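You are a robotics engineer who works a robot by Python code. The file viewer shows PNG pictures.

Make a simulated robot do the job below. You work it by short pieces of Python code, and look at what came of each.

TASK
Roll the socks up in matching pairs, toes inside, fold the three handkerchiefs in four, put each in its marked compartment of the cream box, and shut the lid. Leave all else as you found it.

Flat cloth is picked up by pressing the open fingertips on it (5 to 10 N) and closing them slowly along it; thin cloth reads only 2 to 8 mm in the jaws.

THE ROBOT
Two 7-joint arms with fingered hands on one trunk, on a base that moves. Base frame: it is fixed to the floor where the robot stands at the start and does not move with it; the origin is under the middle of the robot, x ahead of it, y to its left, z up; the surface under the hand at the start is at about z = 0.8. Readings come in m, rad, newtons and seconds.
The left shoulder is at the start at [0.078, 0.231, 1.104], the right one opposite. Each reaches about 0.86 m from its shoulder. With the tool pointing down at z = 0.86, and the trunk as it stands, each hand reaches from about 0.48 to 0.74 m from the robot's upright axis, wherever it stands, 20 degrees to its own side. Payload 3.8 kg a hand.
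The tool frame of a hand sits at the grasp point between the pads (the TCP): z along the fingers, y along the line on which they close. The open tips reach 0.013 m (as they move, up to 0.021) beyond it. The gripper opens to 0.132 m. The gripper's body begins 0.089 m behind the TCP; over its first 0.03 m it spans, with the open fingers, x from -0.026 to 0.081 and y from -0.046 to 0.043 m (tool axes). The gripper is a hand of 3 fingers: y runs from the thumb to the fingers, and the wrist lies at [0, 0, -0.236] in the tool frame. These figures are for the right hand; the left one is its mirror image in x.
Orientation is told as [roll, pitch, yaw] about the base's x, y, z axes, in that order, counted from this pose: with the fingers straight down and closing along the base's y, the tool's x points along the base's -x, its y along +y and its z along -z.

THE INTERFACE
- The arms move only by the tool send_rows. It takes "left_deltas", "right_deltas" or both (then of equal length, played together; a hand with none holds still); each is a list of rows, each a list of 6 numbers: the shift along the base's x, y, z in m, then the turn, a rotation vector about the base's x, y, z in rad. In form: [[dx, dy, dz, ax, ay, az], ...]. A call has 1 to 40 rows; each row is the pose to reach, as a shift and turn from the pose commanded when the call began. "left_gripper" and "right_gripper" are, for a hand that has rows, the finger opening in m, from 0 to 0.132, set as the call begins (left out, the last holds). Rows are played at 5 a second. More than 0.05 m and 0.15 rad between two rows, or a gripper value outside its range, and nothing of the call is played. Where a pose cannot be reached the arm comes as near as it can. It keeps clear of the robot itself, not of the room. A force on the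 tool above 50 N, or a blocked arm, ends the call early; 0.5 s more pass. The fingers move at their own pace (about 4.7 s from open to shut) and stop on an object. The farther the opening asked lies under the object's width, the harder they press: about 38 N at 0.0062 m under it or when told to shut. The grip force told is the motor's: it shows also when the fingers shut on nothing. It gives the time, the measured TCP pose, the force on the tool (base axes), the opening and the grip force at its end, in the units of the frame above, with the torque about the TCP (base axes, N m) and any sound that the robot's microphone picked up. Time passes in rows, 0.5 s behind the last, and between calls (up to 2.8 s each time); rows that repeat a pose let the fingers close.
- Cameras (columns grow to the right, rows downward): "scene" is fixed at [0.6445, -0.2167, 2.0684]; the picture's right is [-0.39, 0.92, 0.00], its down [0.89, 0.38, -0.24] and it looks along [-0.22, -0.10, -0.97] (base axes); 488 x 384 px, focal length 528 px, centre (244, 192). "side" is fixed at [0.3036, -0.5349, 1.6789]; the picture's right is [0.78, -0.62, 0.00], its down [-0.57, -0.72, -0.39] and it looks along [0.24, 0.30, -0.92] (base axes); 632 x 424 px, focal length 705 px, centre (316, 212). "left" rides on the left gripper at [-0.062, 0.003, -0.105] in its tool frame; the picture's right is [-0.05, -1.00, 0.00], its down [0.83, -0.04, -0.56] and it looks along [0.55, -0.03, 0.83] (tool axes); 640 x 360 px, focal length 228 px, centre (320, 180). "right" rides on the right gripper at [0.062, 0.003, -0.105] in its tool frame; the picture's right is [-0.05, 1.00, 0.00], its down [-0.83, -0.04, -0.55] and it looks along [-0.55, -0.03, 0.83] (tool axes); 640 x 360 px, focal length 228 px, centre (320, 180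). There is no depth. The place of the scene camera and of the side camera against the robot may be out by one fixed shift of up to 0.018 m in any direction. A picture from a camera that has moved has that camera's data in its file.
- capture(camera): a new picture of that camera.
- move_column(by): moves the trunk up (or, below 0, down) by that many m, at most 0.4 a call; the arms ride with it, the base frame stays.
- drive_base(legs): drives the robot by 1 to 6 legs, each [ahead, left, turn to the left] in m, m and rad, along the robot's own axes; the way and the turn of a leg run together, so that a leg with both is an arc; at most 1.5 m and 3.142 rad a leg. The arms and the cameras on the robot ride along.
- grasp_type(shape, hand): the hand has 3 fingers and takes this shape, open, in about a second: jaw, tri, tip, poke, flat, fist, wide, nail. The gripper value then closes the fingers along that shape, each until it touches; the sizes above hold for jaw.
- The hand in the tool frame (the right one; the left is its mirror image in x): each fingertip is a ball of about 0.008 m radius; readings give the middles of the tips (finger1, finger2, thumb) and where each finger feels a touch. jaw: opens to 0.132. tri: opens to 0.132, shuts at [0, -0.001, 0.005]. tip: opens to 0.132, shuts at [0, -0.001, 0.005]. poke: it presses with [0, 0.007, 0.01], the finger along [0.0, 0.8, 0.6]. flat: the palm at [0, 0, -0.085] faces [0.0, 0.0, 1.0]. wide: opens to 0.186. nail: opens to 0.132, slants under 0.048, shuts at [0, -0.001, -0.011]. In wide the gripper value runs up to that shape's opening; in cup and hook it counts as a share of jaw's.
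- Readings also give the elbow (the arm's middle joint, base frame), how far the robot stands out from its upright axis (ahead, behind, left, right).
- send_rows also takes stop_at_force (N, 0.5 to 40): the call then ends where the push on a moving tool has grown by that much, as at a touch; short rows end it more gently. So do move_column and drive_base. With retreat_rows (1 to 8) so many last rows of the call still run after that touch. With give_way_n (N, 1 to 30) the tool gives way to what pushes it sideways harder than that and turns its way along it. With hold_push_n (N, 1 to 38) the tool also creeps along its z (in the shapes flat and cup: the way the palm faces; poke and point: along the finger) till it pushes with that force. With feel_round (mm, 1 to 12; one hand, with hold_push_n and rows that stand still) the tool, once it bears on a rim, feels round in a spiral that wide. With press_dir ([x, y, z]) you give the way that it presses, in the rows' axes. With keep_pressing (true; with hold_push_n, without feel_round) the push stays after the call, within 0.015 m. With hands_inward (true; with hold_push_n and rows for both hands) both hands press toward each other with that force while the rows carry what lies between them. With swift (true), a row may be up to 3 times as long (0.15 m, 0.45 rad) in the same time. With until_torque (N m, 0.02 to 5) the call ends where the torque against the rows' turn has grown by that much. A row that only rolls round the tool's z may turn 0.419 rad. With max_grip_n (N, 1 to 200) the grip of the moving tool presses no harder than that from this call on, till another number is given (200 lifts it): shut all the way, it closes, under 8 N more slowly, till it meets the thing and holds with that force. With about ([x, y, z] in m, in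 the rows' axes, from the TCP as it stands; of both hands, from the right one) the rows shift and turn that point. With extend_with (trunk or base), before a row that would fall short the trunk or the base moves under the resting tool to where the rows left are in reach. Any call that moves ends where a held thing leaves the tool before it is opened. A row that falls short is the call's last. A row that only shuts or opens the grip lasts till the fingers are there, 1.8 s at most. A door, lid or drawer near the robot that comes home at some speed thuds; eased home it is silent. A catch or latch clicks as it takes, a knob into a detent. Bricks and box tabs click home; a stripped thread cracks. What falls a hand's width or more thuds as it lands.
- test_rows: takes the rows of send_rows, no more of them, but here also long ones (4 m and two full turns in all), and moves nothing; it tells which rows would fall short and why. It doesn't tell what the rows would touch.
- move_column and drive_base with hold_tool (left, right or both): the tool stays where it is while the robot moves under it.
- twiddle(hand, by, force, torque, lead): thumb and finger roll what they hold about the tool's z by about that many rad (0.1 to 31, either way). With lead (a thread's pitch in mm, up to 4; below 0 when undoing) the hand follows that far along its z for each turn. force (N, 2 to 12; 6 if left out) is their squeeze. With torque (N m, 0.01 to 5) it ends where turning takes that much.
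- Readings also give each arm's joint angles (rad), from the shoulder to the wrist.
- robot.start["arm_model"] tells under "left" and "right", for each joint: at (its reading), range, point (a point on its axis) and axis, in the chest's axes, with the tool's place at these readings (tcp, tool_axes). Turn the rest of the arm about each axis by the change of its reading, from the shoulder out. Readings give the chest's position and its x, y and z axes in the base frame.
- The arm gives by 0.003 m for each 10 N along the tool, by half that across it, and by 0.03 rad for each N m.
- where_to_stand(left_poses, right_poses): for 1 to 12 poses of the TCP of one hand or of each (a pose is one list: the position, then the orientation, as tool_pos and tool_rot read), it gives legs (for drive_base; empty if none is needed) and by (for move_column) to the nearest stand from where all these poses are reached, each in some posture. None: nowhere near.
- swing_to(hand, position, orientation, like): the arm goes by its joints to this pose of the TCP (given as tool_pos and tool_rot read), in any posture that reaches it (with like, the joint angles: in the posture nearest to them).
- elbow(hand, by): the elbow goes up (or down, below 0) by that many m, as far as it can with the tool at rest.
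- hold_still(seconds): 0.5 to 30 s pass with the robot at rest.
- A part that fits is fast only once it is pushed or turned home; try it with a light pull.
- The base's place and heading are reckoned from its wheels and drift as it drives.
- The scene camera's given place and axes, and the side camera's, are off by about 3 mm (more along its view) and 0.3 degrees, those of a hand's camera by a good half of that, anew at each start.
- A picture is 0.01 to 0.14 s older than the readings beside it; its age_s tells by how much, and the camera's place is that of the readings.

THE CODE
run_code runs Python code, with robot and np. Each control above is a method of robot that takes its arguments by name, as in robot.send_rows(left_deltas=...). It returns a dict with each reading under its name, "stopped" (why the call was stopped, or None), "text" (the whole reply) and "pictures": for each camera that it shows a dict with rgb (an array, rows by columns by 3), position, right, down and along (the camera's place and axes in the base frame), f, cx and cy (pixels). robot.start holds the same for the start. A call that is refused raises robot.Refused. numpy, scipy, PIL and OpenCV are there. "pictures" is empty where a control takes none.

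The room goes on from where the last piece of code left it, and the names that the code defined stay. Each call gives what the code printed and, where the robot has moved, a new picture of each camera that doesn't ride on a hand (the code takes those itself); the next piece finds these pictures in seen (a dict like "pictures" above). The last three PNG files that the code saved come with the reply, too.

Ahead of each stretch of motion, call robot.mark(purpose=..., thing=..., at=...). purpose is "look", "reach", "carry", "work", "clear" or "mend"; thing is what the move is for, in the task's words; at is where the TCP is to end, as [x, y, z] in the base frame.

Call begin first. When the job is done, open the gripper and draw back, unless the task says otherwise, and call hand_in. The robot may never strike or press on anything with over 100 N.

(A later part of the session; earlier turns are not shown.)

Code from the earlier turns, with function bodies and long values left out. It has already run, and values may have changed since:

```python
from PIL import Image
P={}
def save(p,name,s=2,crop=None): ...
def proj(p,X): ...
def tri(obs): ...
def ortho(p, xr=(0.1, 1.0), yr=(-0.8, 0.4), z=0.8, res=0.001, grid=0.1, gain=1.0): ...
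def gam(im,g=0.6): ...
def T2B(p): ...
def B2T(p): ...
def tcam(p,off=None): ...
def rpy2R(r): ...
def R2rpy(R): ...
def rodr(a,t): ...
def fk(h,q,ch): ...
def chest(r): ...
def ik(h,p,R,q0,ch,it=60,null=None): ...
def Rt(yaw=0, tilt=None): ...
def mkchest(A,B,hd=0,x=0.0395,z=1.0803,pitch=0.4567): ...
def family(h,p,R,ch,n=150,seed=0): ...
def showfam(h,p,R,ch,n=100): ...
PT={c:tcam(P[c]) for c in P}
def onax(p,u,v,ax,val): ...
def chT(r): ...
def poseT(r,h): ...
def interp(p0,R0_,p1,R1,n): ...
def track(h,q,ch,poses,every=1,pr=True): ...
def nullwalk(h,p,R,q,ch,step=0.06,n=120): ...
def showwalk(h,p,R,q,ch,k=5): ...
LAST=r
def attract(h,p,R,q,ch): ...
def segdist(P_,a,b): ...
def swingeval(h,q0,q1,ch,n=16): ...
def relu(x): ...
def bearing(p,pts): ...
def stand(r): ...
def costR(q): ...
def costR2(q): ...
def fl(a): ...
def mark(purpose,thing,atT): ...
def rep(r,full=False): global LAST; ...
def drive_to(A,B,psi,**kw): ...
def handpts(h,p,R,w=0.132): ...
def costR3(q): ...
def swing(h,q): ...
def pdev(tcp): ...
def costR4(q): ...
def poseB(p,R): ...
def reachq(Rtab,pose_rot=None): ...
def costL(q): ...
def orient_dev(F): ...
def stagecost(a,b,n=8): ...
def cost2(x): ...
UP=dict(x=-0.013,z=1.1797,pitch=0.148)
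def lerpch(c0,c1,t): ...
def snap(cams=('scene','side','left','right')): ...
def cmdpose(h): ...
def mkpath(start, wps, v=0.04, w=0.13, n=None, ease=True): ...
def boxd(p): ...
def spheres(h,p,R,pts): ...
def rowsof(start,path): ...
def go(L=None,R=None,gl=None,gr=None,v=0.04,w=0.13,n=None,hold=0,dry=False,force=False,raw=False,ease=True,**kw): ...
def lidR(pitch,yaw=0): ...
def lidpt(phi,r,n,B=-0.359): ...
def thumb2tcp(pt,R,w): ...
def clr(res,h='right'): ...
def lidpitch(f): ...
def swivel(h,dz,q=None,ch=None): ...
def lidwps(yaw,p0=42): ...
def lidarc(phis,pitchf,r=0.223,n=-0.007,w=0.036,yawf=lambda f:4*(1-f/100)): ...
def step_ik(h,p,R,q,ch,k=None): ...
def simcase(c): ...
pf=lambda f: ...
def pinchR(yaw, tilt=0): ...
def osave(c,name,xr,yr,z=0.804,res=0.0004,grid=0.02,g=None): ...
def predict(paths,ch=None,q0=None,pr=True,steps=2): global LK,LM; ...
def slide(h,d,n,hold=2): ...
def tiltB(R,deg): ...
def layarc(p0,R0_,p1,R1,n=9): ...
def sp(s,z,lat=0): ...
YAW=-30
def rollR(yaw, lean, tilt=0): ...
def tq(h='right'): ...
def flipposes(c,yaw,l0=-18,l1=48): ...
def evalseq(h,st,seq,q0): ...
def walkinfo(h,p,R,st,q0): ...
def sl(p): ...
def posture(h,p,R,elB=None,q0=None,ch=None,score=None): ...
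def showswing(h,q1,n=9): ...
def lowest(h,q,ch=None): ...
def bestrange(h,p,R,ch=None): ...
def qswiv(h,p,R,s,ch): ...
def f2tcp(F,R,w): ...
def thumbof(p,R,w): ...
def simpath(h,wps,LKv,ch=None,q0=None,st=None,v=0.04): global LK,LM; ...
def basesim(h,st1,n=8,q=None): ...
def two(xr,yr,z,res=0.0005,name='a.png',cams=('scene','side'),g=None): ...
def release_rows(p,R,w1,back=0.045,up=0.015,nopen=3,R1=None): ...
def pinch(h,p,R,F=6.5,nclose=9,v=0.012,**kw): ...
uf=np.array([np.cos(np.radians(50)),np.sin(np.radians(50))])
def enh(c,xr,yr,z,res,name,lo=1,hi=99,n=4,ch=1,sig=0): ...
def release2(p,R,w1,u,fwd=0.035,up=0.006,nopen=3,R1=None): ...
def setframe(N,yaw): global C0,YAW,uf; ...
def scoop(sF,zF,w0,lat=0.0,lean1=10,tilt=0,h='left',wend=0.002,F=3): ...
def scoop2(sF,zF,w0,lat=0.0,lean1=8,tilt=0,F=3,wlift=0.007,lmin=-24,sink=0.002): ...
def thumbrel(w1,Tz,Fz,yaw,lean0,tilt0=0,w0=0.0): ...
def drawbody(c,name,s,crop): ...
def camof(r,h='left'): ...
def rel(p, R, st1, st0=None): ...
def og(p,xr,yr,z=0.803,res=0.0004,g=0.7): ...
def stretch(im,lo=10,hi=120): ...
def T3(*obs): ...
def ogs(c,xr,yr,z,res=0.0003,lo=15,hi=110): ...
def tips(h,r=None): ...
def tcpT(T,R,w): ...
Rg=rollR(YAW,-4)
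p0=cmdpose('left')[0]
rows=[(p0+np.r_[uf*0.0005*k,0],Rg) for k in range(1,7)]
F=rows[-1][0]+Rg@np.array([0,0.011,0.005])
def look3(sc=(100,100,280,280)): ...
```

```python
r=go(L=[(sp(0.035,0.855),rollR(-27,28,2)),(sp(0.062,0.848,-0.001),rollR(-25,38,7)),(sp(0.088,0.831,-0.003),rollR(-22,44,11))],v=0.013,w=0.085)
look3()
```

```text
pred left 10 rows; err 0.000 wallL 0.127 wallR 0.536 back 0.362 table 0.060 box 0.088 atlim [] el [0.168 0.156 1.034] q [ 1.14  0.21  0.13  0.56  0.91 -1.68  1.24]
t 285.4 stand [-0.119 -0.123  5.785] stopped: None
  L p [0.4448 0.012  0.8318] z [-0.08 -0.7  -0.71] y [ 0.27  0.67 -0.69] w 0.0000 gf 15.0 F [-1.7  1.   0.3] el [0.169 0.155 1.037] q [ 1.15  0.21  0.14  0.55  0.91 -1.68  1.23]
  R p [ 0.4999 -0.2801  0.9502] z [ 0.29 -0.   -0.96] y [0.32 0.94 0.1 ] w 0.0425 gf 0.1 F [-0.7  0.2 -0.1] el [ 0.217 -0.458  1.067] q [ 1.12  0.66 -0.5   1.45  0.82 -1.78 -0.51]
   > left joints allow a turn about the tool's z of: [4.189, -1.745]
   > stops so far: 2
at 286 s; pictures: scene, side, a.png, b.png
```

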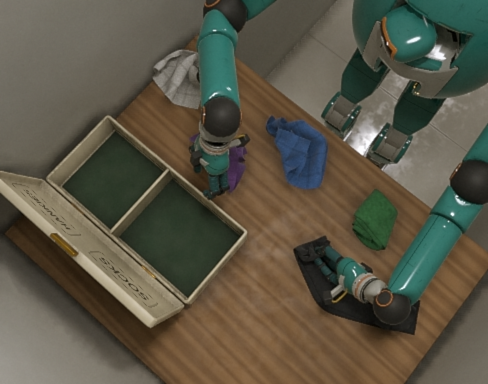

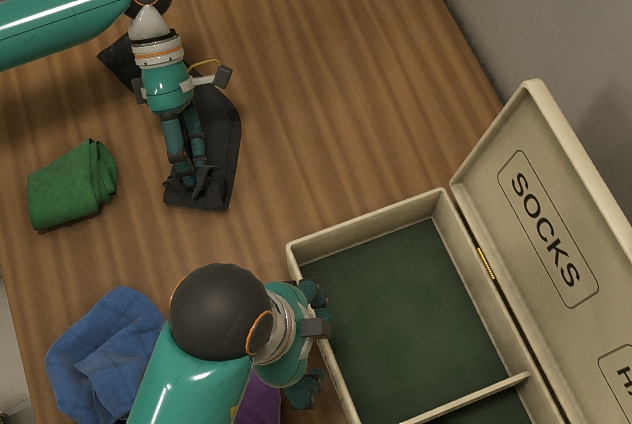

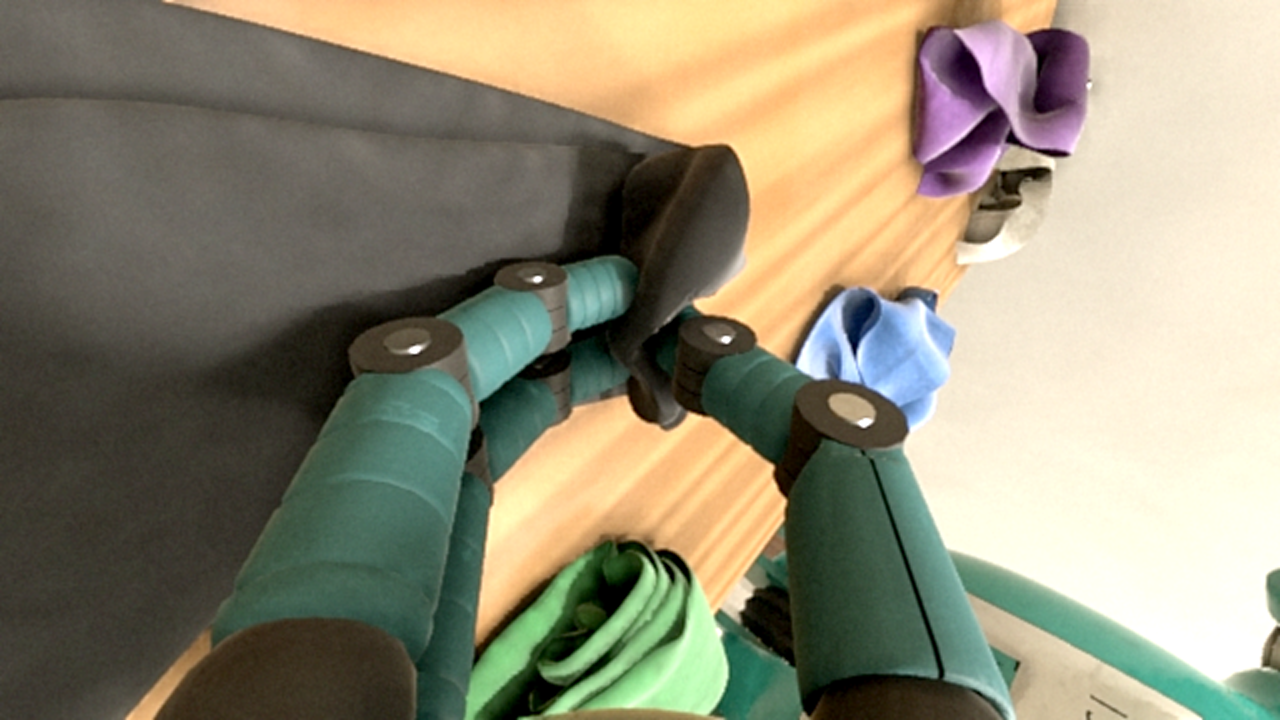

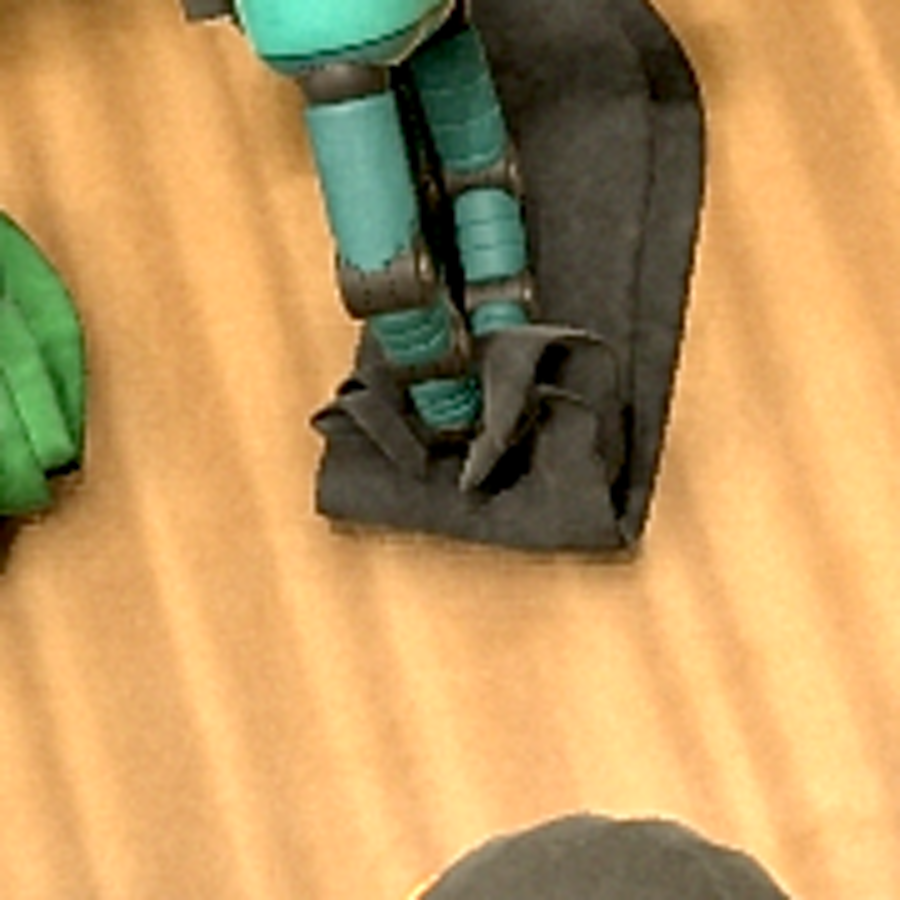

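```python
pe=cmdpose('left')[0]
mark('clear','black socks',pe+[0.01,0.03,0.01])
ud=np.array([np.cos(np.radians(78)),np.sin(np.radians(78))])
r=go(L=release2(*cmdpose('left'),0.02,ud),raw=True,gl=0.02)
look3()
Image.fromarray(np.vstack([og(PT['scene'],(0.36,0.56),(-0.08,0.32),0.812,0.0004,0.5),ogs('side',(0.36,0.56),(-0.08,0.32),0.812,0.0004)])).save('c.png')
```

```text
pred left 7 rows; err 0.000 wallL 0.100 wallR 0.642 back 0.356 table 0.061 box 0.192 atlim [] el [0.176 0.168 1.055] q [ 1.2   0.26  0.15  0.47  0.92 -1.7   1.18]
t 287.3 stand [-0.119 -0.123  5.785] stopped: None
  L p [0.45   0.0394 0.8443] z [-0.08 -0.71 -0.7 ] y [ 0.28  0.66 -0.7 ] w 0.0204 gf 0.0 F [-1.2  0.6  0.2] el [0.176 0.168 1.054] q [ 1.2   0.26  0.16  0.47  0.92 -1.7   1.18]
  R p [ 0.4999 -0.2801  0.9499] z [ 0.29 -0.   -0.96] y [0.32 0.94 0.1 ] w 0.0425 gf 0.1 F [-0.6  0.2 -0.4] el [ 0.217 -0.458  1.067] q [ 1.12  0.66 -0.5   1.45  0.82 -1.78 -0.51]
   > left joints allow a turn about the tool's z of: [4.189, -1.92]
   > stops so far: 2
at 288 s; pictures: scene, side, a.png, b.png, c.png
```

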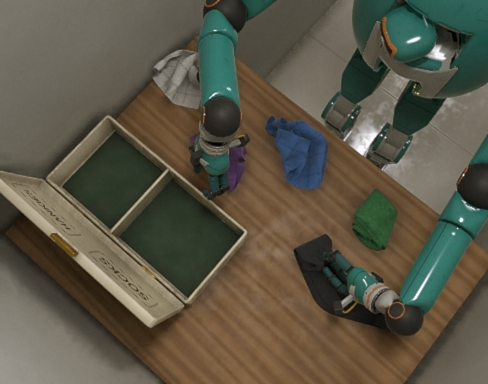

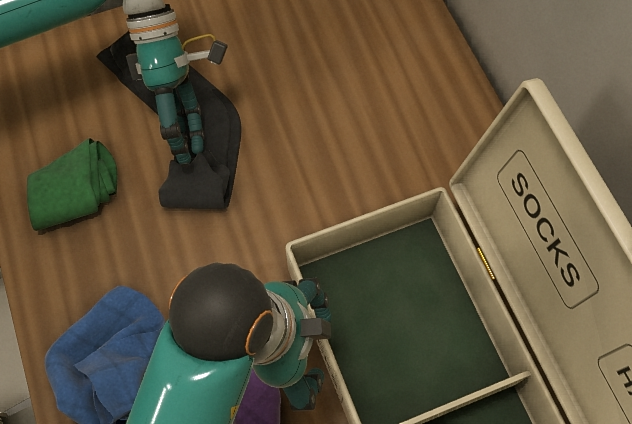

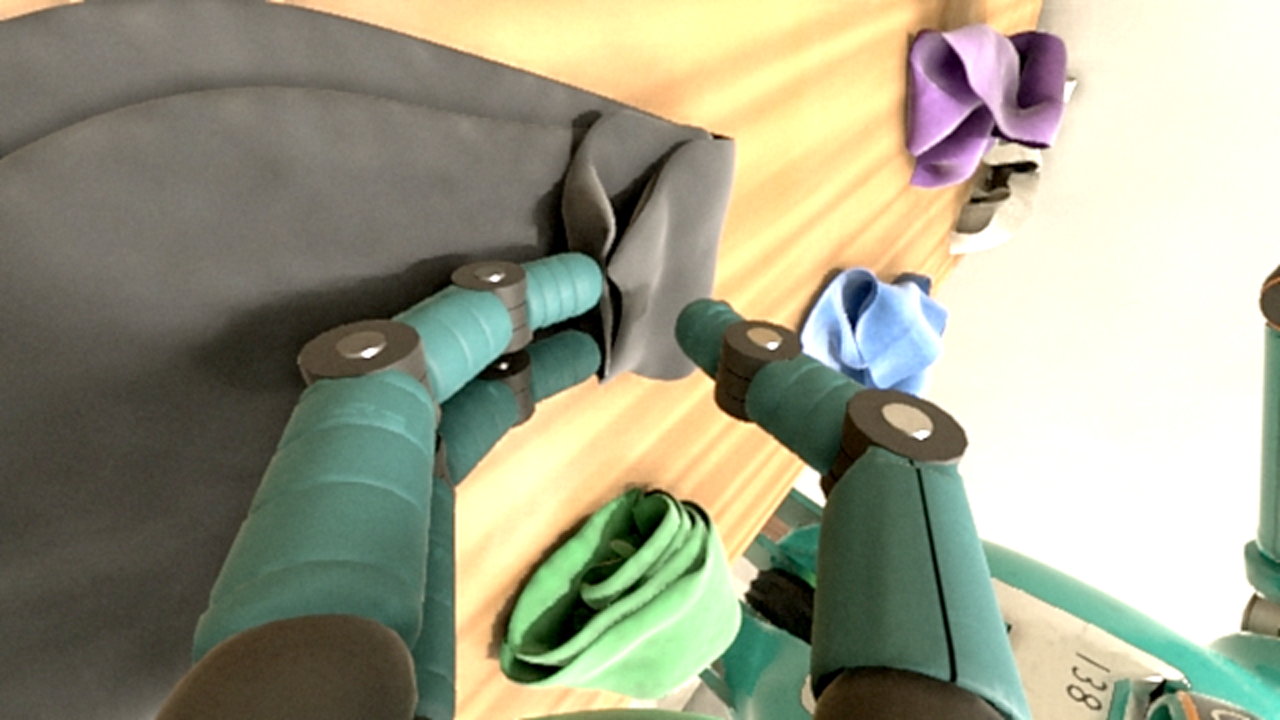

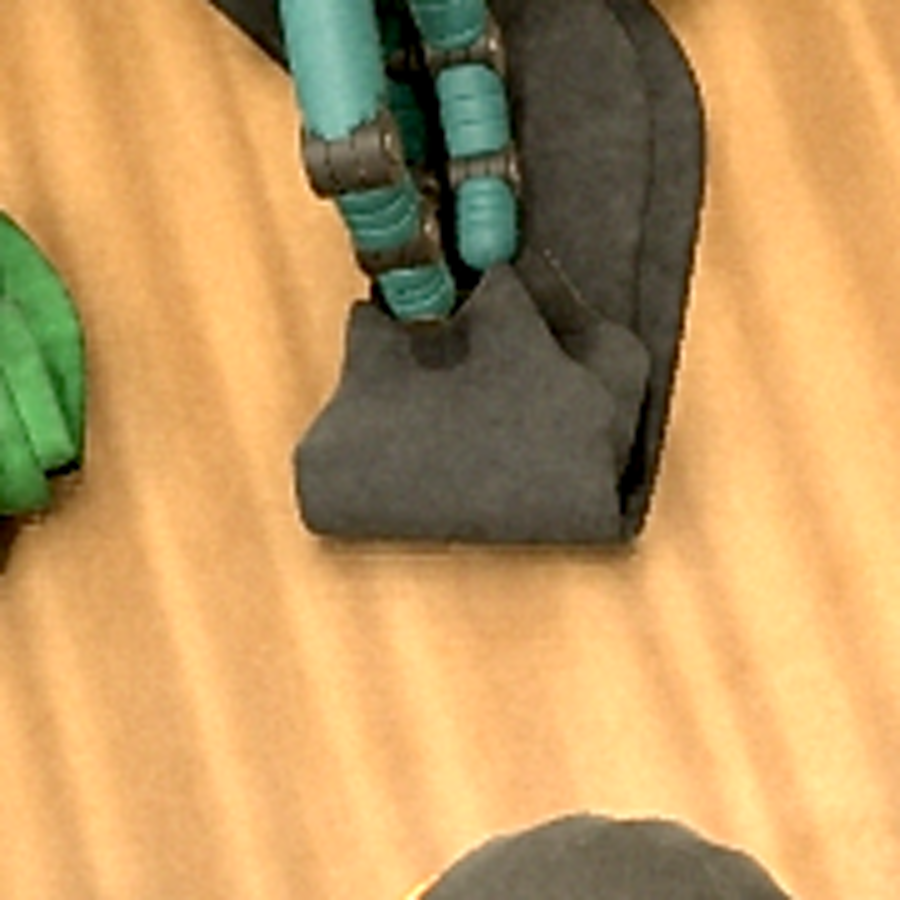

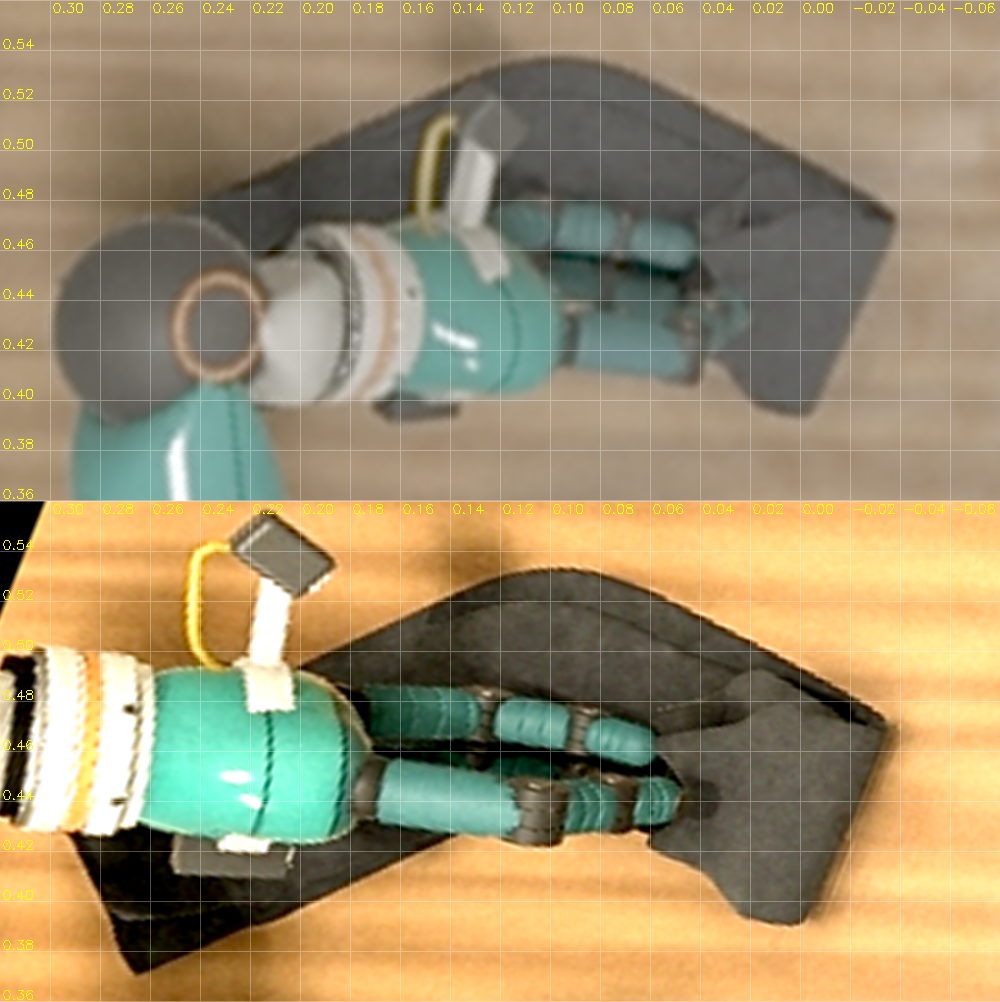

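```python
setframe((0.437,-0.024),-23)
mark('reach','black socks: rear edge of the roll',sp(0.012,0.824))
r=go(L=[(np.array([0.451,0.058,0.85]),rollR(-21,40,11)),(np.array([0.451,0.055,0.874]),rollR(-22,26,9)),(sp(0.012,0.860),rollR(-23,-12,2))],v=0.03,w=0.13,gl=0.033)
look3()
Image.fromarray(ogs('left',(0.37,0.53),(-0.06,0.12),0.815,0.00022,5,100)).save('c.png')
```

```text
pred left 9 rows; err 0.000 wallL 0.091 wallR 0.495 back 0.358 table 0.079 box 0.100 atlim [] el [0.165 0.096 1.026] q [ 1.17  0.08 -0.44  1.05  0.33 -1.87  1.7 ]
   alt left elbow B range 0.112 0.175 end [0.173 0.112 1.038] ok True
t 289.8 stand [-0.119 -0.123  5.785] stopped: None
  L p [ 0.4414 -0.0126  0.8597] z [ 0.11  0.18 -0.98] y [0.37 0.9  0.21] w 0.0333 gf 0.1 F [ 0.2 -0.6  0.1] el [0.165 0.095 1.025] q [ 1.17  0.07 -0.43  1.05  0.31 -1.88  1.7 ]
  R p [ 0.4998 -0.2799  0.95  ] z [ 0.29 -0.   -0.96] y [0.32 0.94 0.1 ] w 0.0425 gf 0.0 F [-0.6  0.2 -0.4] el [ 0.217 -0.458  1.067] q [ 1.12  0.66 -0.5   1.45  0.82 -1.78 -0.51]
   > left joints allow a turn about the tool's z of: [5.061, -1.745]
   > stops so far: 2
at 290 s; pictures: scene, side, a.png, b.png, c.png
```

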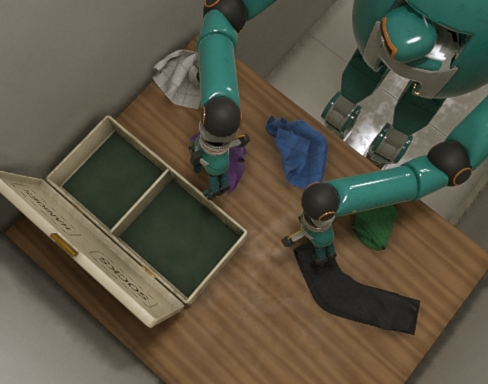

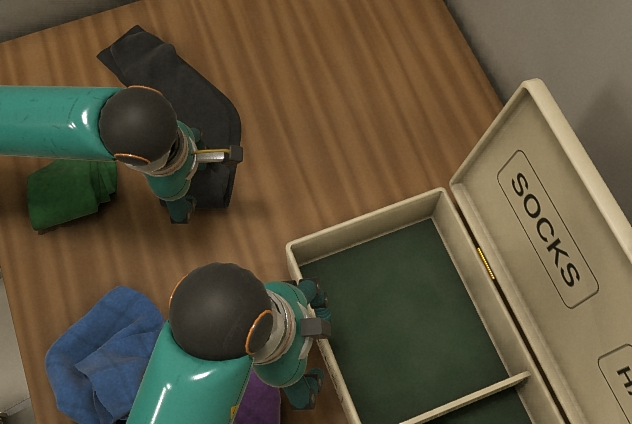

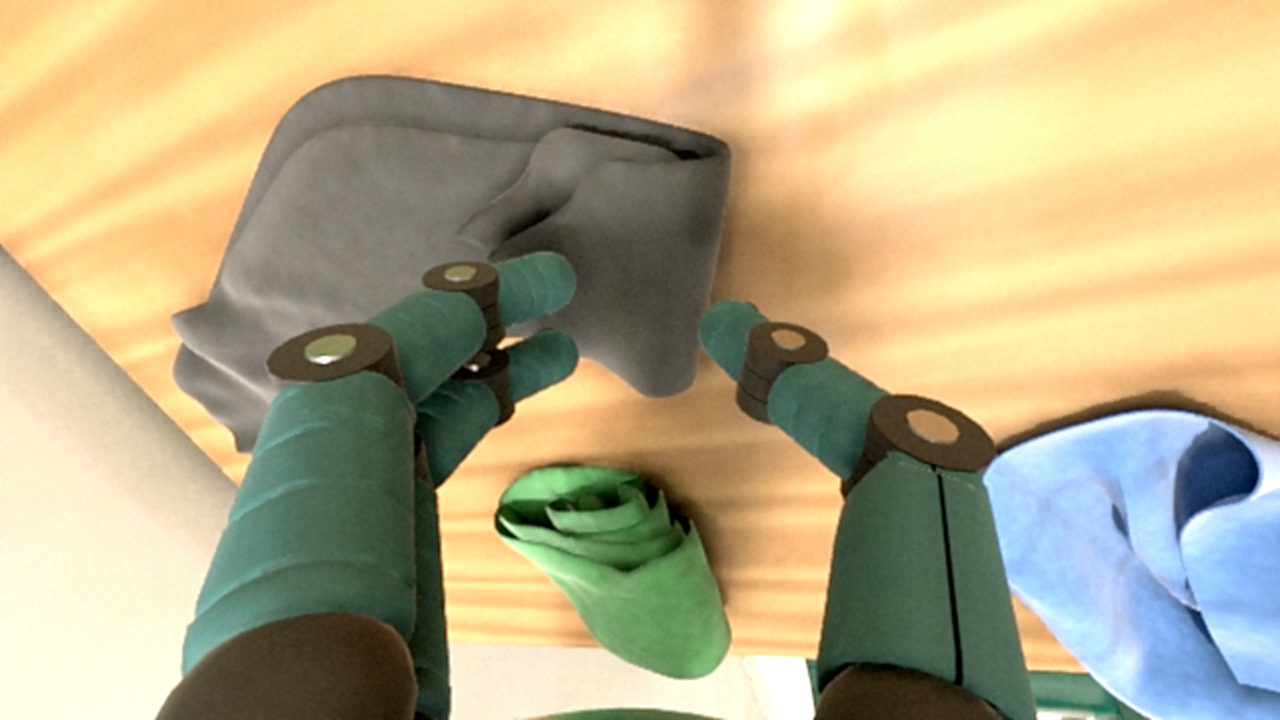

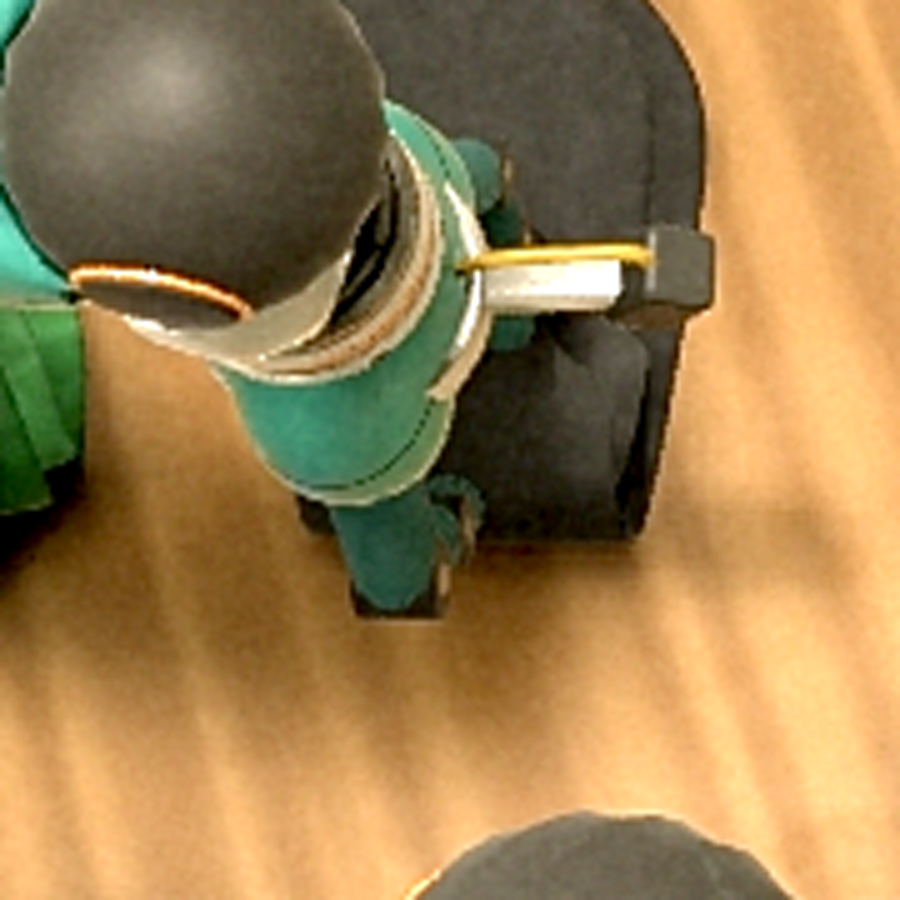

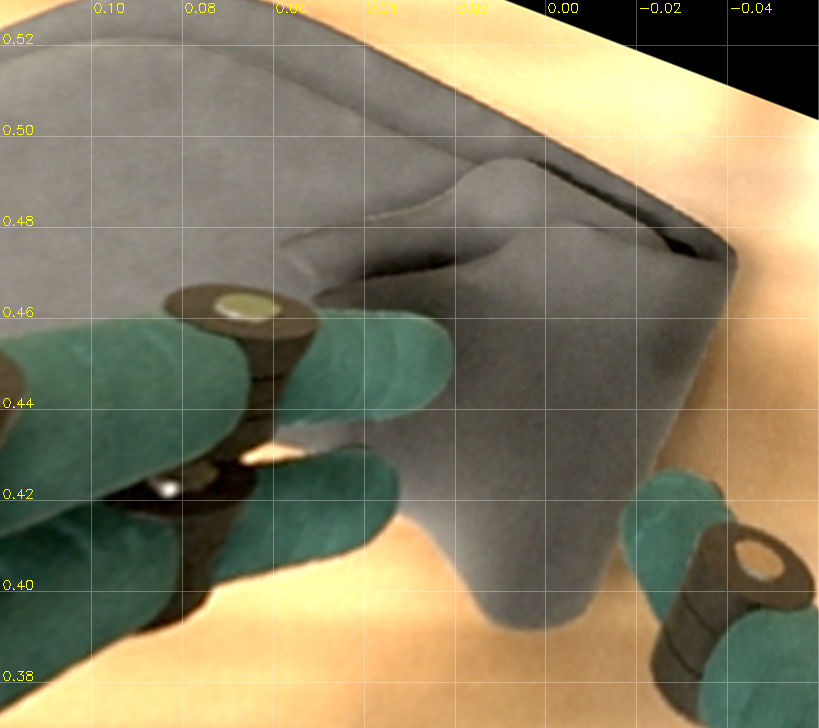

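```python
setframe((0.438,-0.0275),-23)
mark('work','black socks: second turn',[0.455,0.03,0.833])
r=scoop2(0.036,0.8235,0.033,lat=0.003);print(tips('left'))
look3()
```

```text
lean0 -13.4 thumb [-0.0129  0.003 ]
 pred left 4 rows; err 0.000 wallL 0.195 wallR 0.481 back 0.383 table 0.082 box 0.069 atlim [] el [0.165 0.078 1.028] q [ 1.19  0.03 -0.46  0.88  0.29 -1.77  1.69]
t 290.8 stand [-0.119 -0.123  5.785] stopped: None
  L p [ 0.4451 -0.0179  0.8241] z [ 0.1   0.21 -0.97] y [0.38 0.9  0.23] w 0.0333 gf 0.0 F [ 0.5 -0.4  0.7] el [0.164 0.079 1.026] q [ 1.18  0.03 -0.46  0.9   0.29 -1.78  1.69]
  R p [ 0.4998 -0.2801  0.9499] z [ 0.29 -0.   -0.96] y [0.32 0.94 0.1 ] w 0.0425 gf 0.1 F [-0.6  0.3 -0.4] el [ 0.217 -0.458  1.067] q [ 1.12  0.66 -0.5   1.45  0.82 -1.78 -0.51]
   > left joints allow a turn about the tool's z of: [4.887, -1.571]
   > stops so far: 2
 pred left 2 rows; err 0.000 wallL 0.201 wallR 0.482 back 0.383 table 0.082 box 0.069 atlim [] el [0.164 0.079 1.027] q [ 1.18  0.03 -0.46  0.89  0.29 -1.77  1.69]
t 291.5 stand [-0.119 -0.123  5.785] stopped: None
  L p [ 0.4454 -0.018   0.8226] z [ 0.1   0.21 -0.97] y [0.38 0.9  0.23] w 0.0333 gf 0.1 F [ 0.2 -0.6  1. ] el [0.163 0.079 1.026] q [ 1.18  0.03 -0.46  0.9   0.28 -1.77  1.69]
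  R p [ 0.4998 -0.2801  0.9499] z [ 0.29 -0.   -0.96] y [0.32 0.94 0.1 ] w 0.0425 gf 0.0 F [-0.5  0.4 -0.4] el [ 0.217 -0.458  1.067] q [ 1.11  0.66 -0.5   1.45  0.82 -1.78 -0.51]
   > left_mean force: [0.15, -0.5, 0.62]
   > right_mean force: [-0.39, 0.46, -0.38]
   > left joints allow a turn about the tool's z of: [4.887, -1.571]
   > stops so far: 2
[-0.044  0.091  0.001] []
F0 [0.4551 0.005  0.8234] thumb [ 0.4361 -0.04    0.8128]
 pred left 9 rows; err 0.000 wallL 0.184 wallR 0.456 back 0.360 table 0.073 box 0.061 atlim [] el [0.177 0.106 1.047] q [ 1.22  0.1  -0.22  0.74  0.54 -1.73  1.49]
t 293.8 stand [-0.119 -0.123  5.785] stopped: None
  L p [ 0.4521 -0.0011  0.8261] z [-0.06 -0.13 -0.99] y [ 0.39  0.91 -0.14] w 0.0000 gf 15.0 F [-0.3  0.4  1.3] el [0.177 0.104 1.048] q [ 1.23  0.1  -0.22  0.72  0.52 -1.72  1.48]
  R p [ 0.4997 -0.28    0.9494] z [ 0.29 -0.   -0.96] y [0.32 0.94 0.1 ] w 0.0425 gf 0.1 F [-0.6  0.1 -0.4] el [ 0.217 -0.458  1.067] q [ 1.11  0.66 -0.5   1.45  0.82 -1.78 -0.51]
   > left joints allow a turn about the tool's z of: [4.538, -1.745]
   > stops so far: 2
['left_fingertips: [[-0.0119, 0.0069, 0.0057], [0.013, 0.0067, 0.0056], [-0.0004, -0.0125, 0.0049]]']
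at 294 s; pictures: scene, side, a.png, b.png
```

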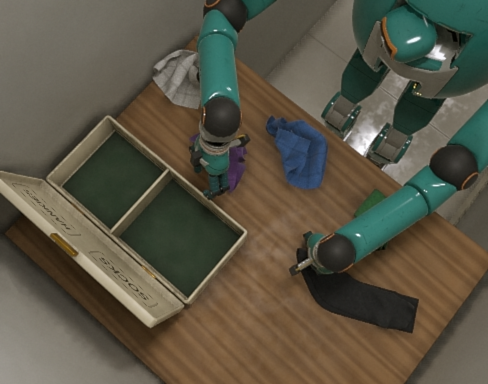

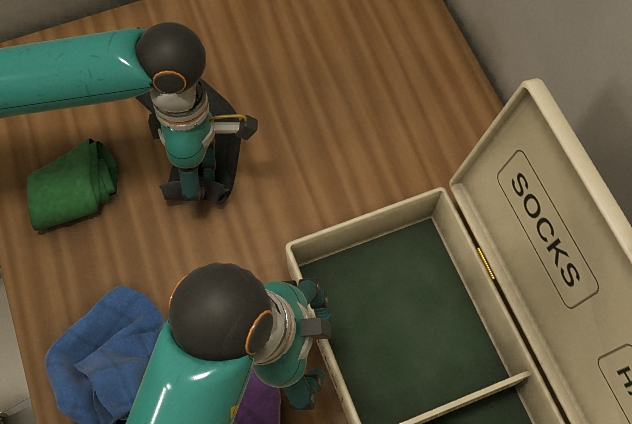

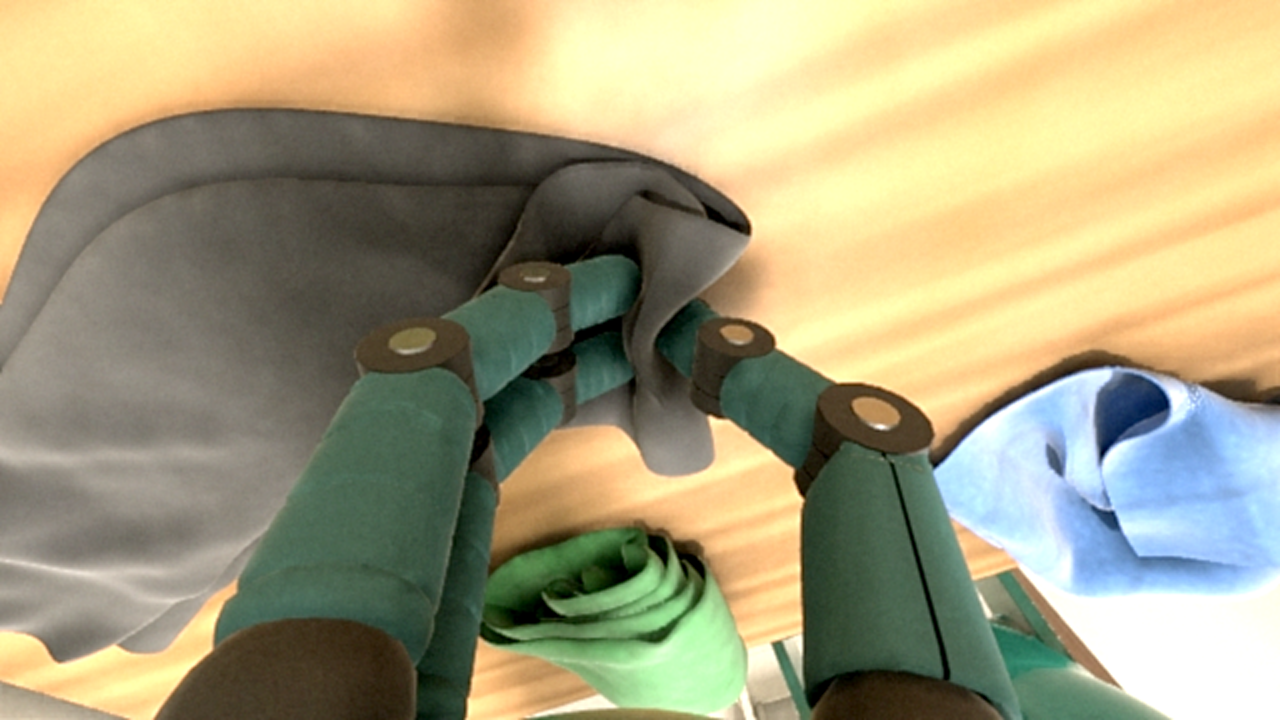

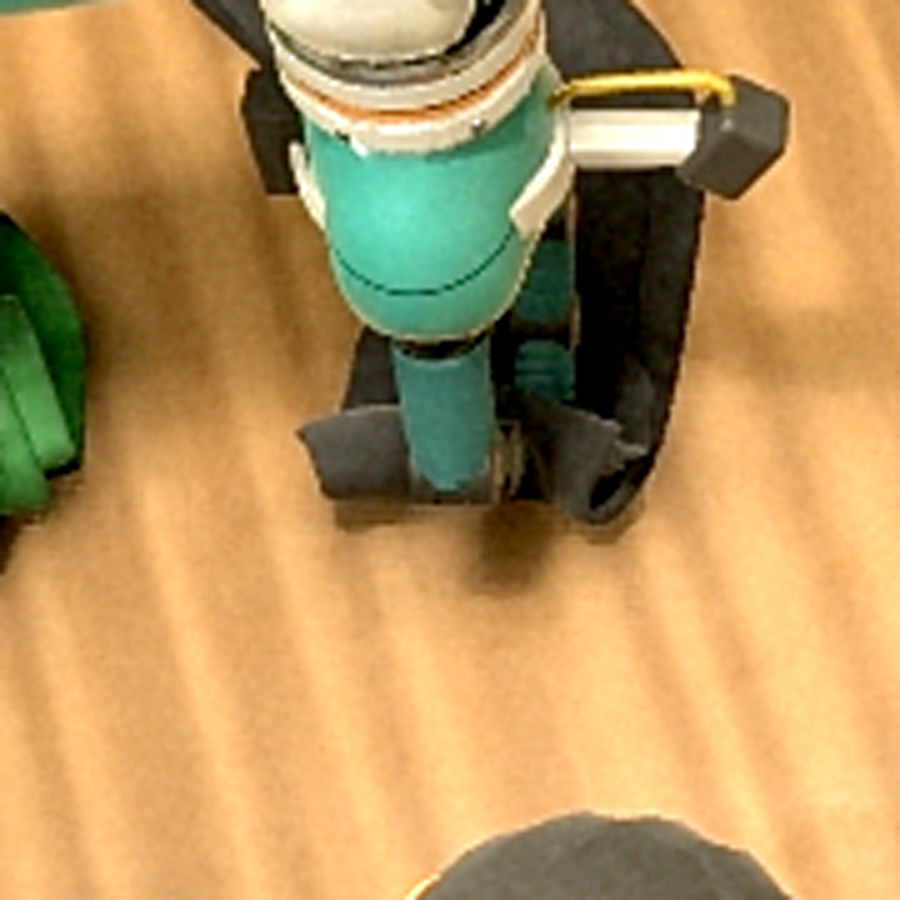

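```python
r=go(L=[(sp(0.014,0.858,0.003),rollR(-20,18,1)),(sp(0.040,0.852,-0.002),rollR(-14,35,4)),(sp(0.062,0.834,-0.005),rollR(-9,43,7))],v=0.015,w=0.09)
look3()
def two2(xr,yr,z=0.812,res=0.0004,name='c.png'):
    Image.fromarray(np.vstack([og(PT['scene'],xr,yr,z,res,0.5),ogs('side',xr,yr,z,res)])).save(name)
two2((0.34,0.54),(-0.08,0.32))
```

```text
pred left 10 rows; err 0.000 wallL 0.111 wallR 0.569 back 0.355 table 0.065 box 0.117 atlim [] el [0.157 0.163 1.017] q [ 1.08  0.21  0.19  0.7   0.85 -1.67  1.43]
t 296.6 stand [-0.119 -0.123  5.785] stopped: None
  L p [0.4577 0.0319 0.8348] z [ 0.02 -0.69 -0.73] y [ 0.12  0.72 -0.68] w 0.0000 gf 15.1 F [-1.5  0.4  0.4] el [0.156 0.163 1.016] q [ 1.08  0.21  0.2   0.71  0.85 -1.67  1.43]
  R p [ 0.4998 -0.2802  0.9501] z [ 0.29 -0.   -0.96] y [0.32 0.94 0.1 ] w 0.0425 gf 0.1 F [-0.5  0.2 -0.5] el [ 0.217 -0.458  1.067] q [ 1.12  0.66 -0.5   1.45  0.82 -1.78 -0.51]
   > left joints allow a turn about the tool's z of: [4.538, -1.745]
   > stops so far: 2
at 297 s; pictures: scene, side, a.png, b.png, c.png
```

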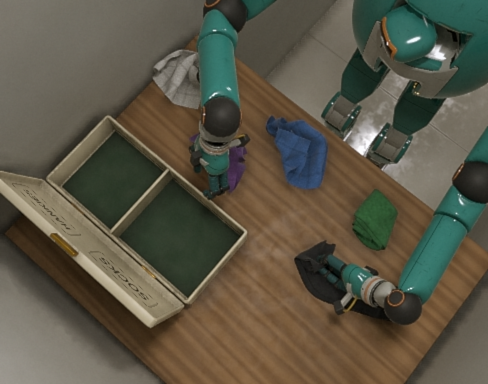

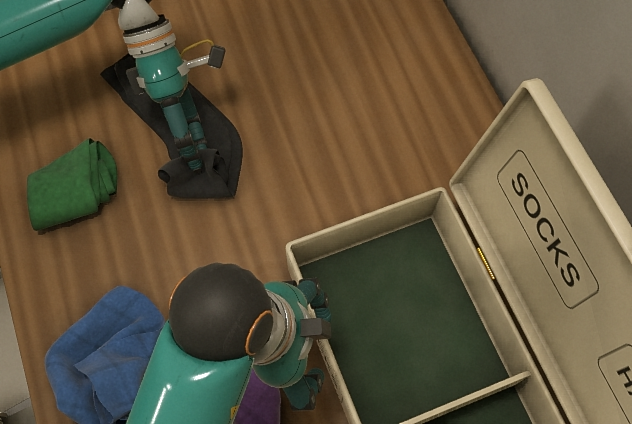

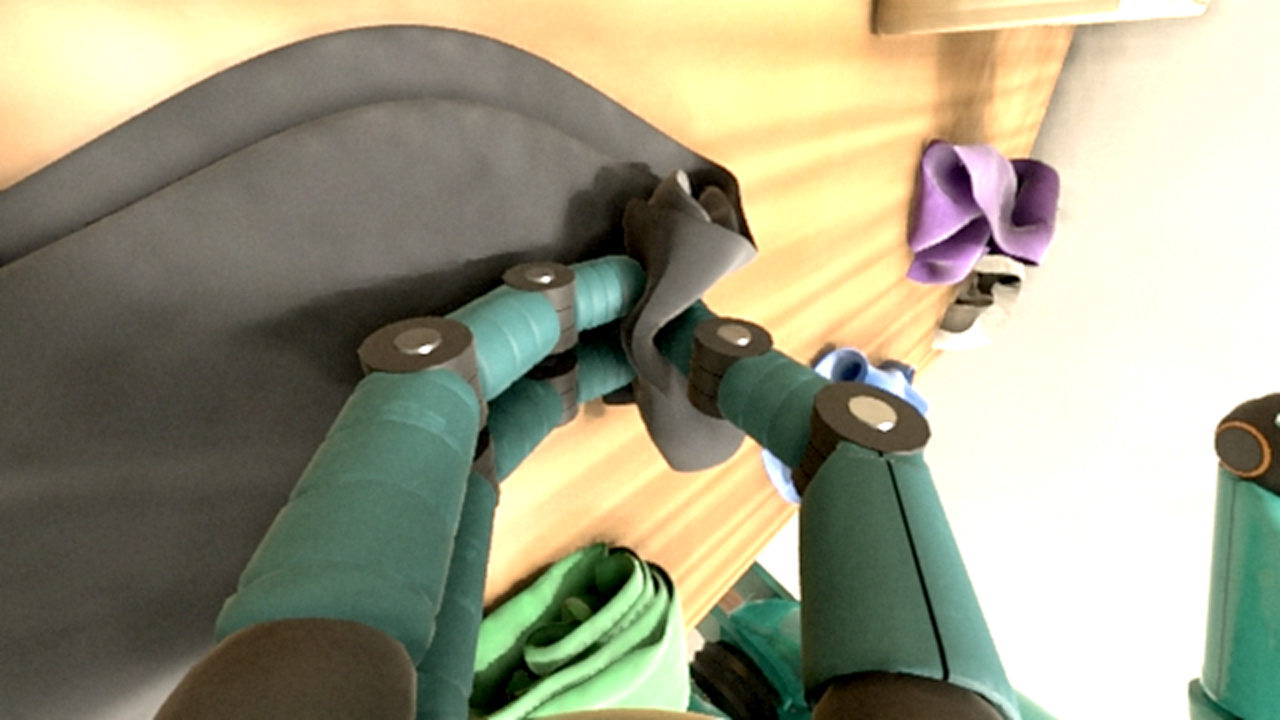

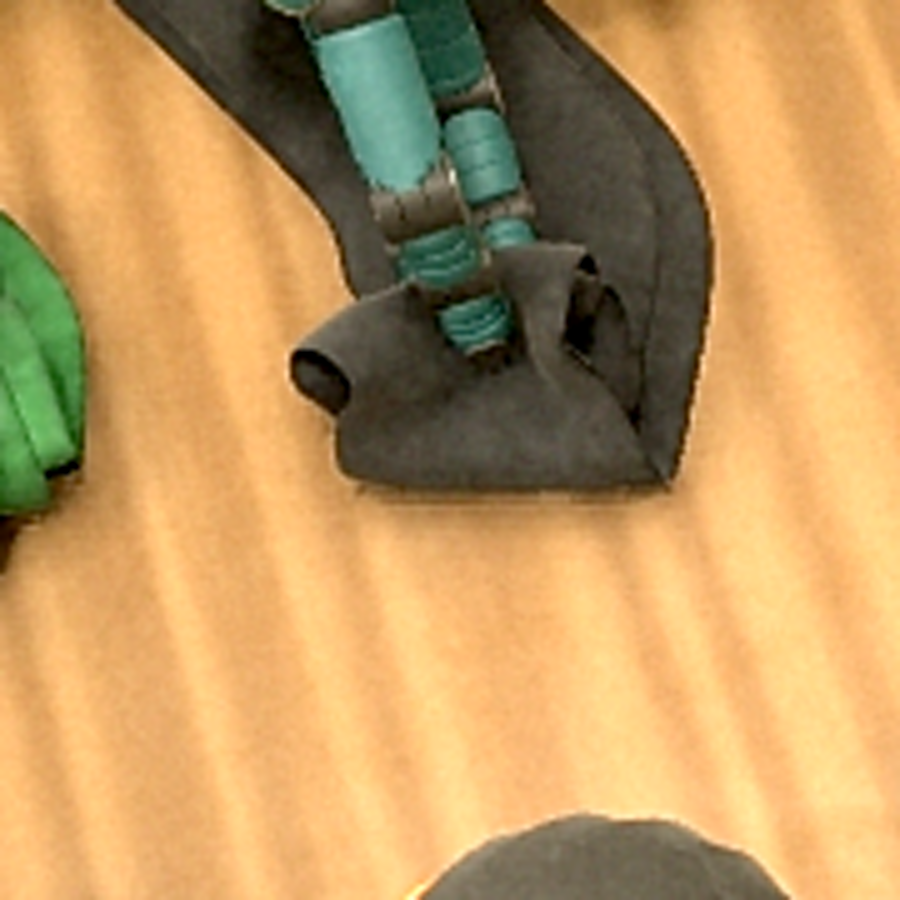

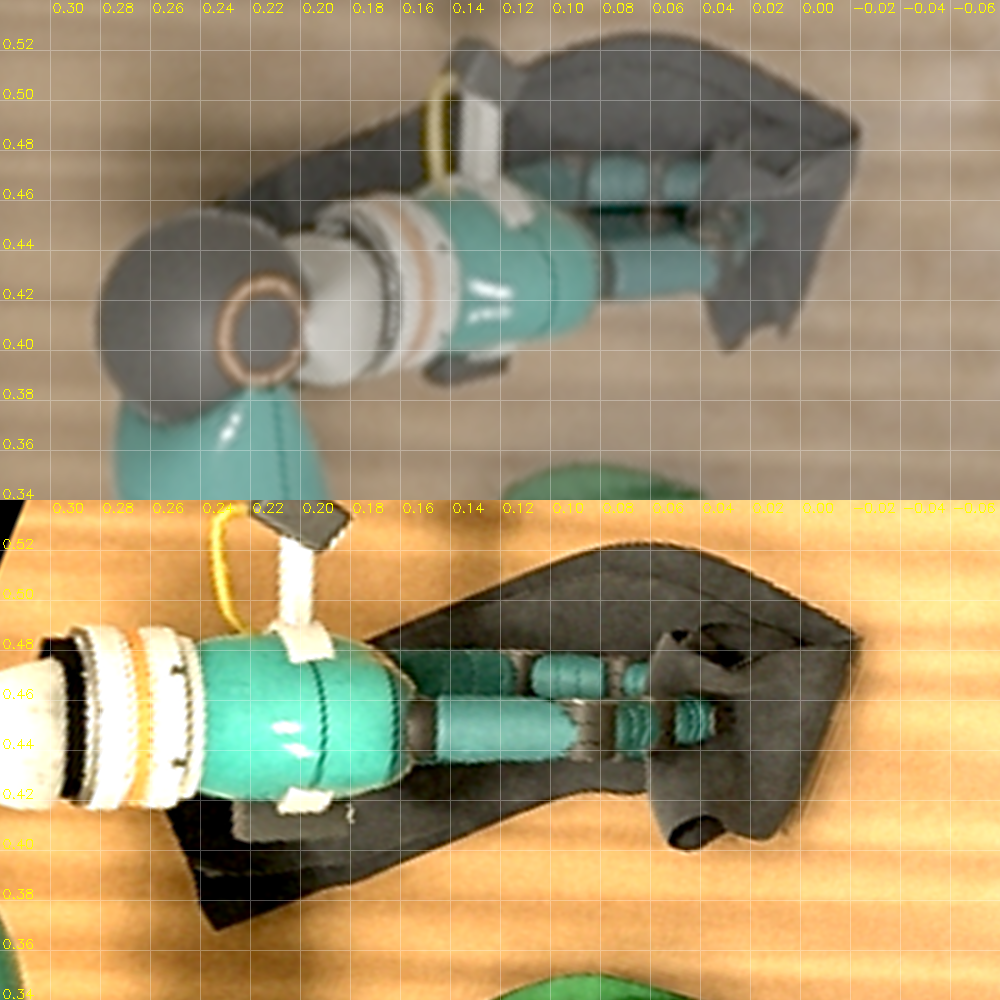

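```python
r=go(L=[(np.array([0.470,0.035,0.833]),rollR(-7,43,8))],v=0.012)
mark('clear','black socks',[0.472,0.05,0.83])
r=go(L=thumbrel(0.034,0.828,0.8225,-7,43,8),raw=True,gl=0.034)
look3();two2((0.34,0.54),(-0.08,0.32))
```

```text
pred left 3 rows; err 0.000 wallL 0.108 wallR 0.666 back 0.350 table 0.064 box 0.213 atlim [] el [0.16  0.163 1.022] q [ 1.1   0.22  0.21  0.66  0.84 -1.62  1.43]
t 297.4 stand [-0.119 -0.123  5.785] stopped: None
  L p [0.4695 0.0344 0.8326] z [ 0.05 -0.69 -0.72] y [ 0.09  0.72 -0.68] w 0.0000 gf 15.5 F [-1.5  0.4  0.3] el [0.162 0.163 1.024] q [ 1.11  0.22  0.21  0.64  0.84 -1.62  1.43]
  R p [ 0.4999 -0.2801  0.9499] z [ 0.29 -0.   -0.96] y [0.32 0.94 0.1 ] w 0.0425 gf 0.0 F [-0.6  0.2 -0.3] el [ 0.217 -0.458  1.067] q [ 1.12  0.66 -0.5   1.45  0.82 -1.78 -0.51]
   > left joints allow a turn about the tool's z of: [4.538, -1.571]
   > stops so far: 2
 pred left 8 rows; err 0.000 wallL 0.131 wallR 0.618 back 0.340 table 0.073 box 0.168 atlim [] el [0.18  0.122 1.054] q [ 1.23  0.15 -0.16  0.69  0.45 -1.69  1.67]
t 299.6 stand [-0.119 -0.123  5.785] stopped: None
  L p [0.4718 0.0514 0.8301] z [-0.01 -0.09 -1.  ] y [ 0.12  0.99 -0.09] w 0.0350 gf 0.2 F [ 0.  -0.8  0.7] el [0.179 0.122 1.052] q [ 1.23  0.15 -0.15  0.7   0.44 -1.7   1.67]
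  R p [ 0.4998 -0.28    0.9498] z [ 0.29 -0.   -0.96] y [0.32 0.94 0.1 ] w 0.0425 gf 0.0 F [-0.7  0.1 -0.2] el [ 0.217 -0.458  1.067] q [ 1.11  0.66 -0.5   1.45  0.82 -1.78 -0.51]
   > left joints allow a turn about the tool's z of: [4.887, -1.396]
   > stops so far: 2
at 300 s; pictures: scene, side, a.png, b.png, c.png
```

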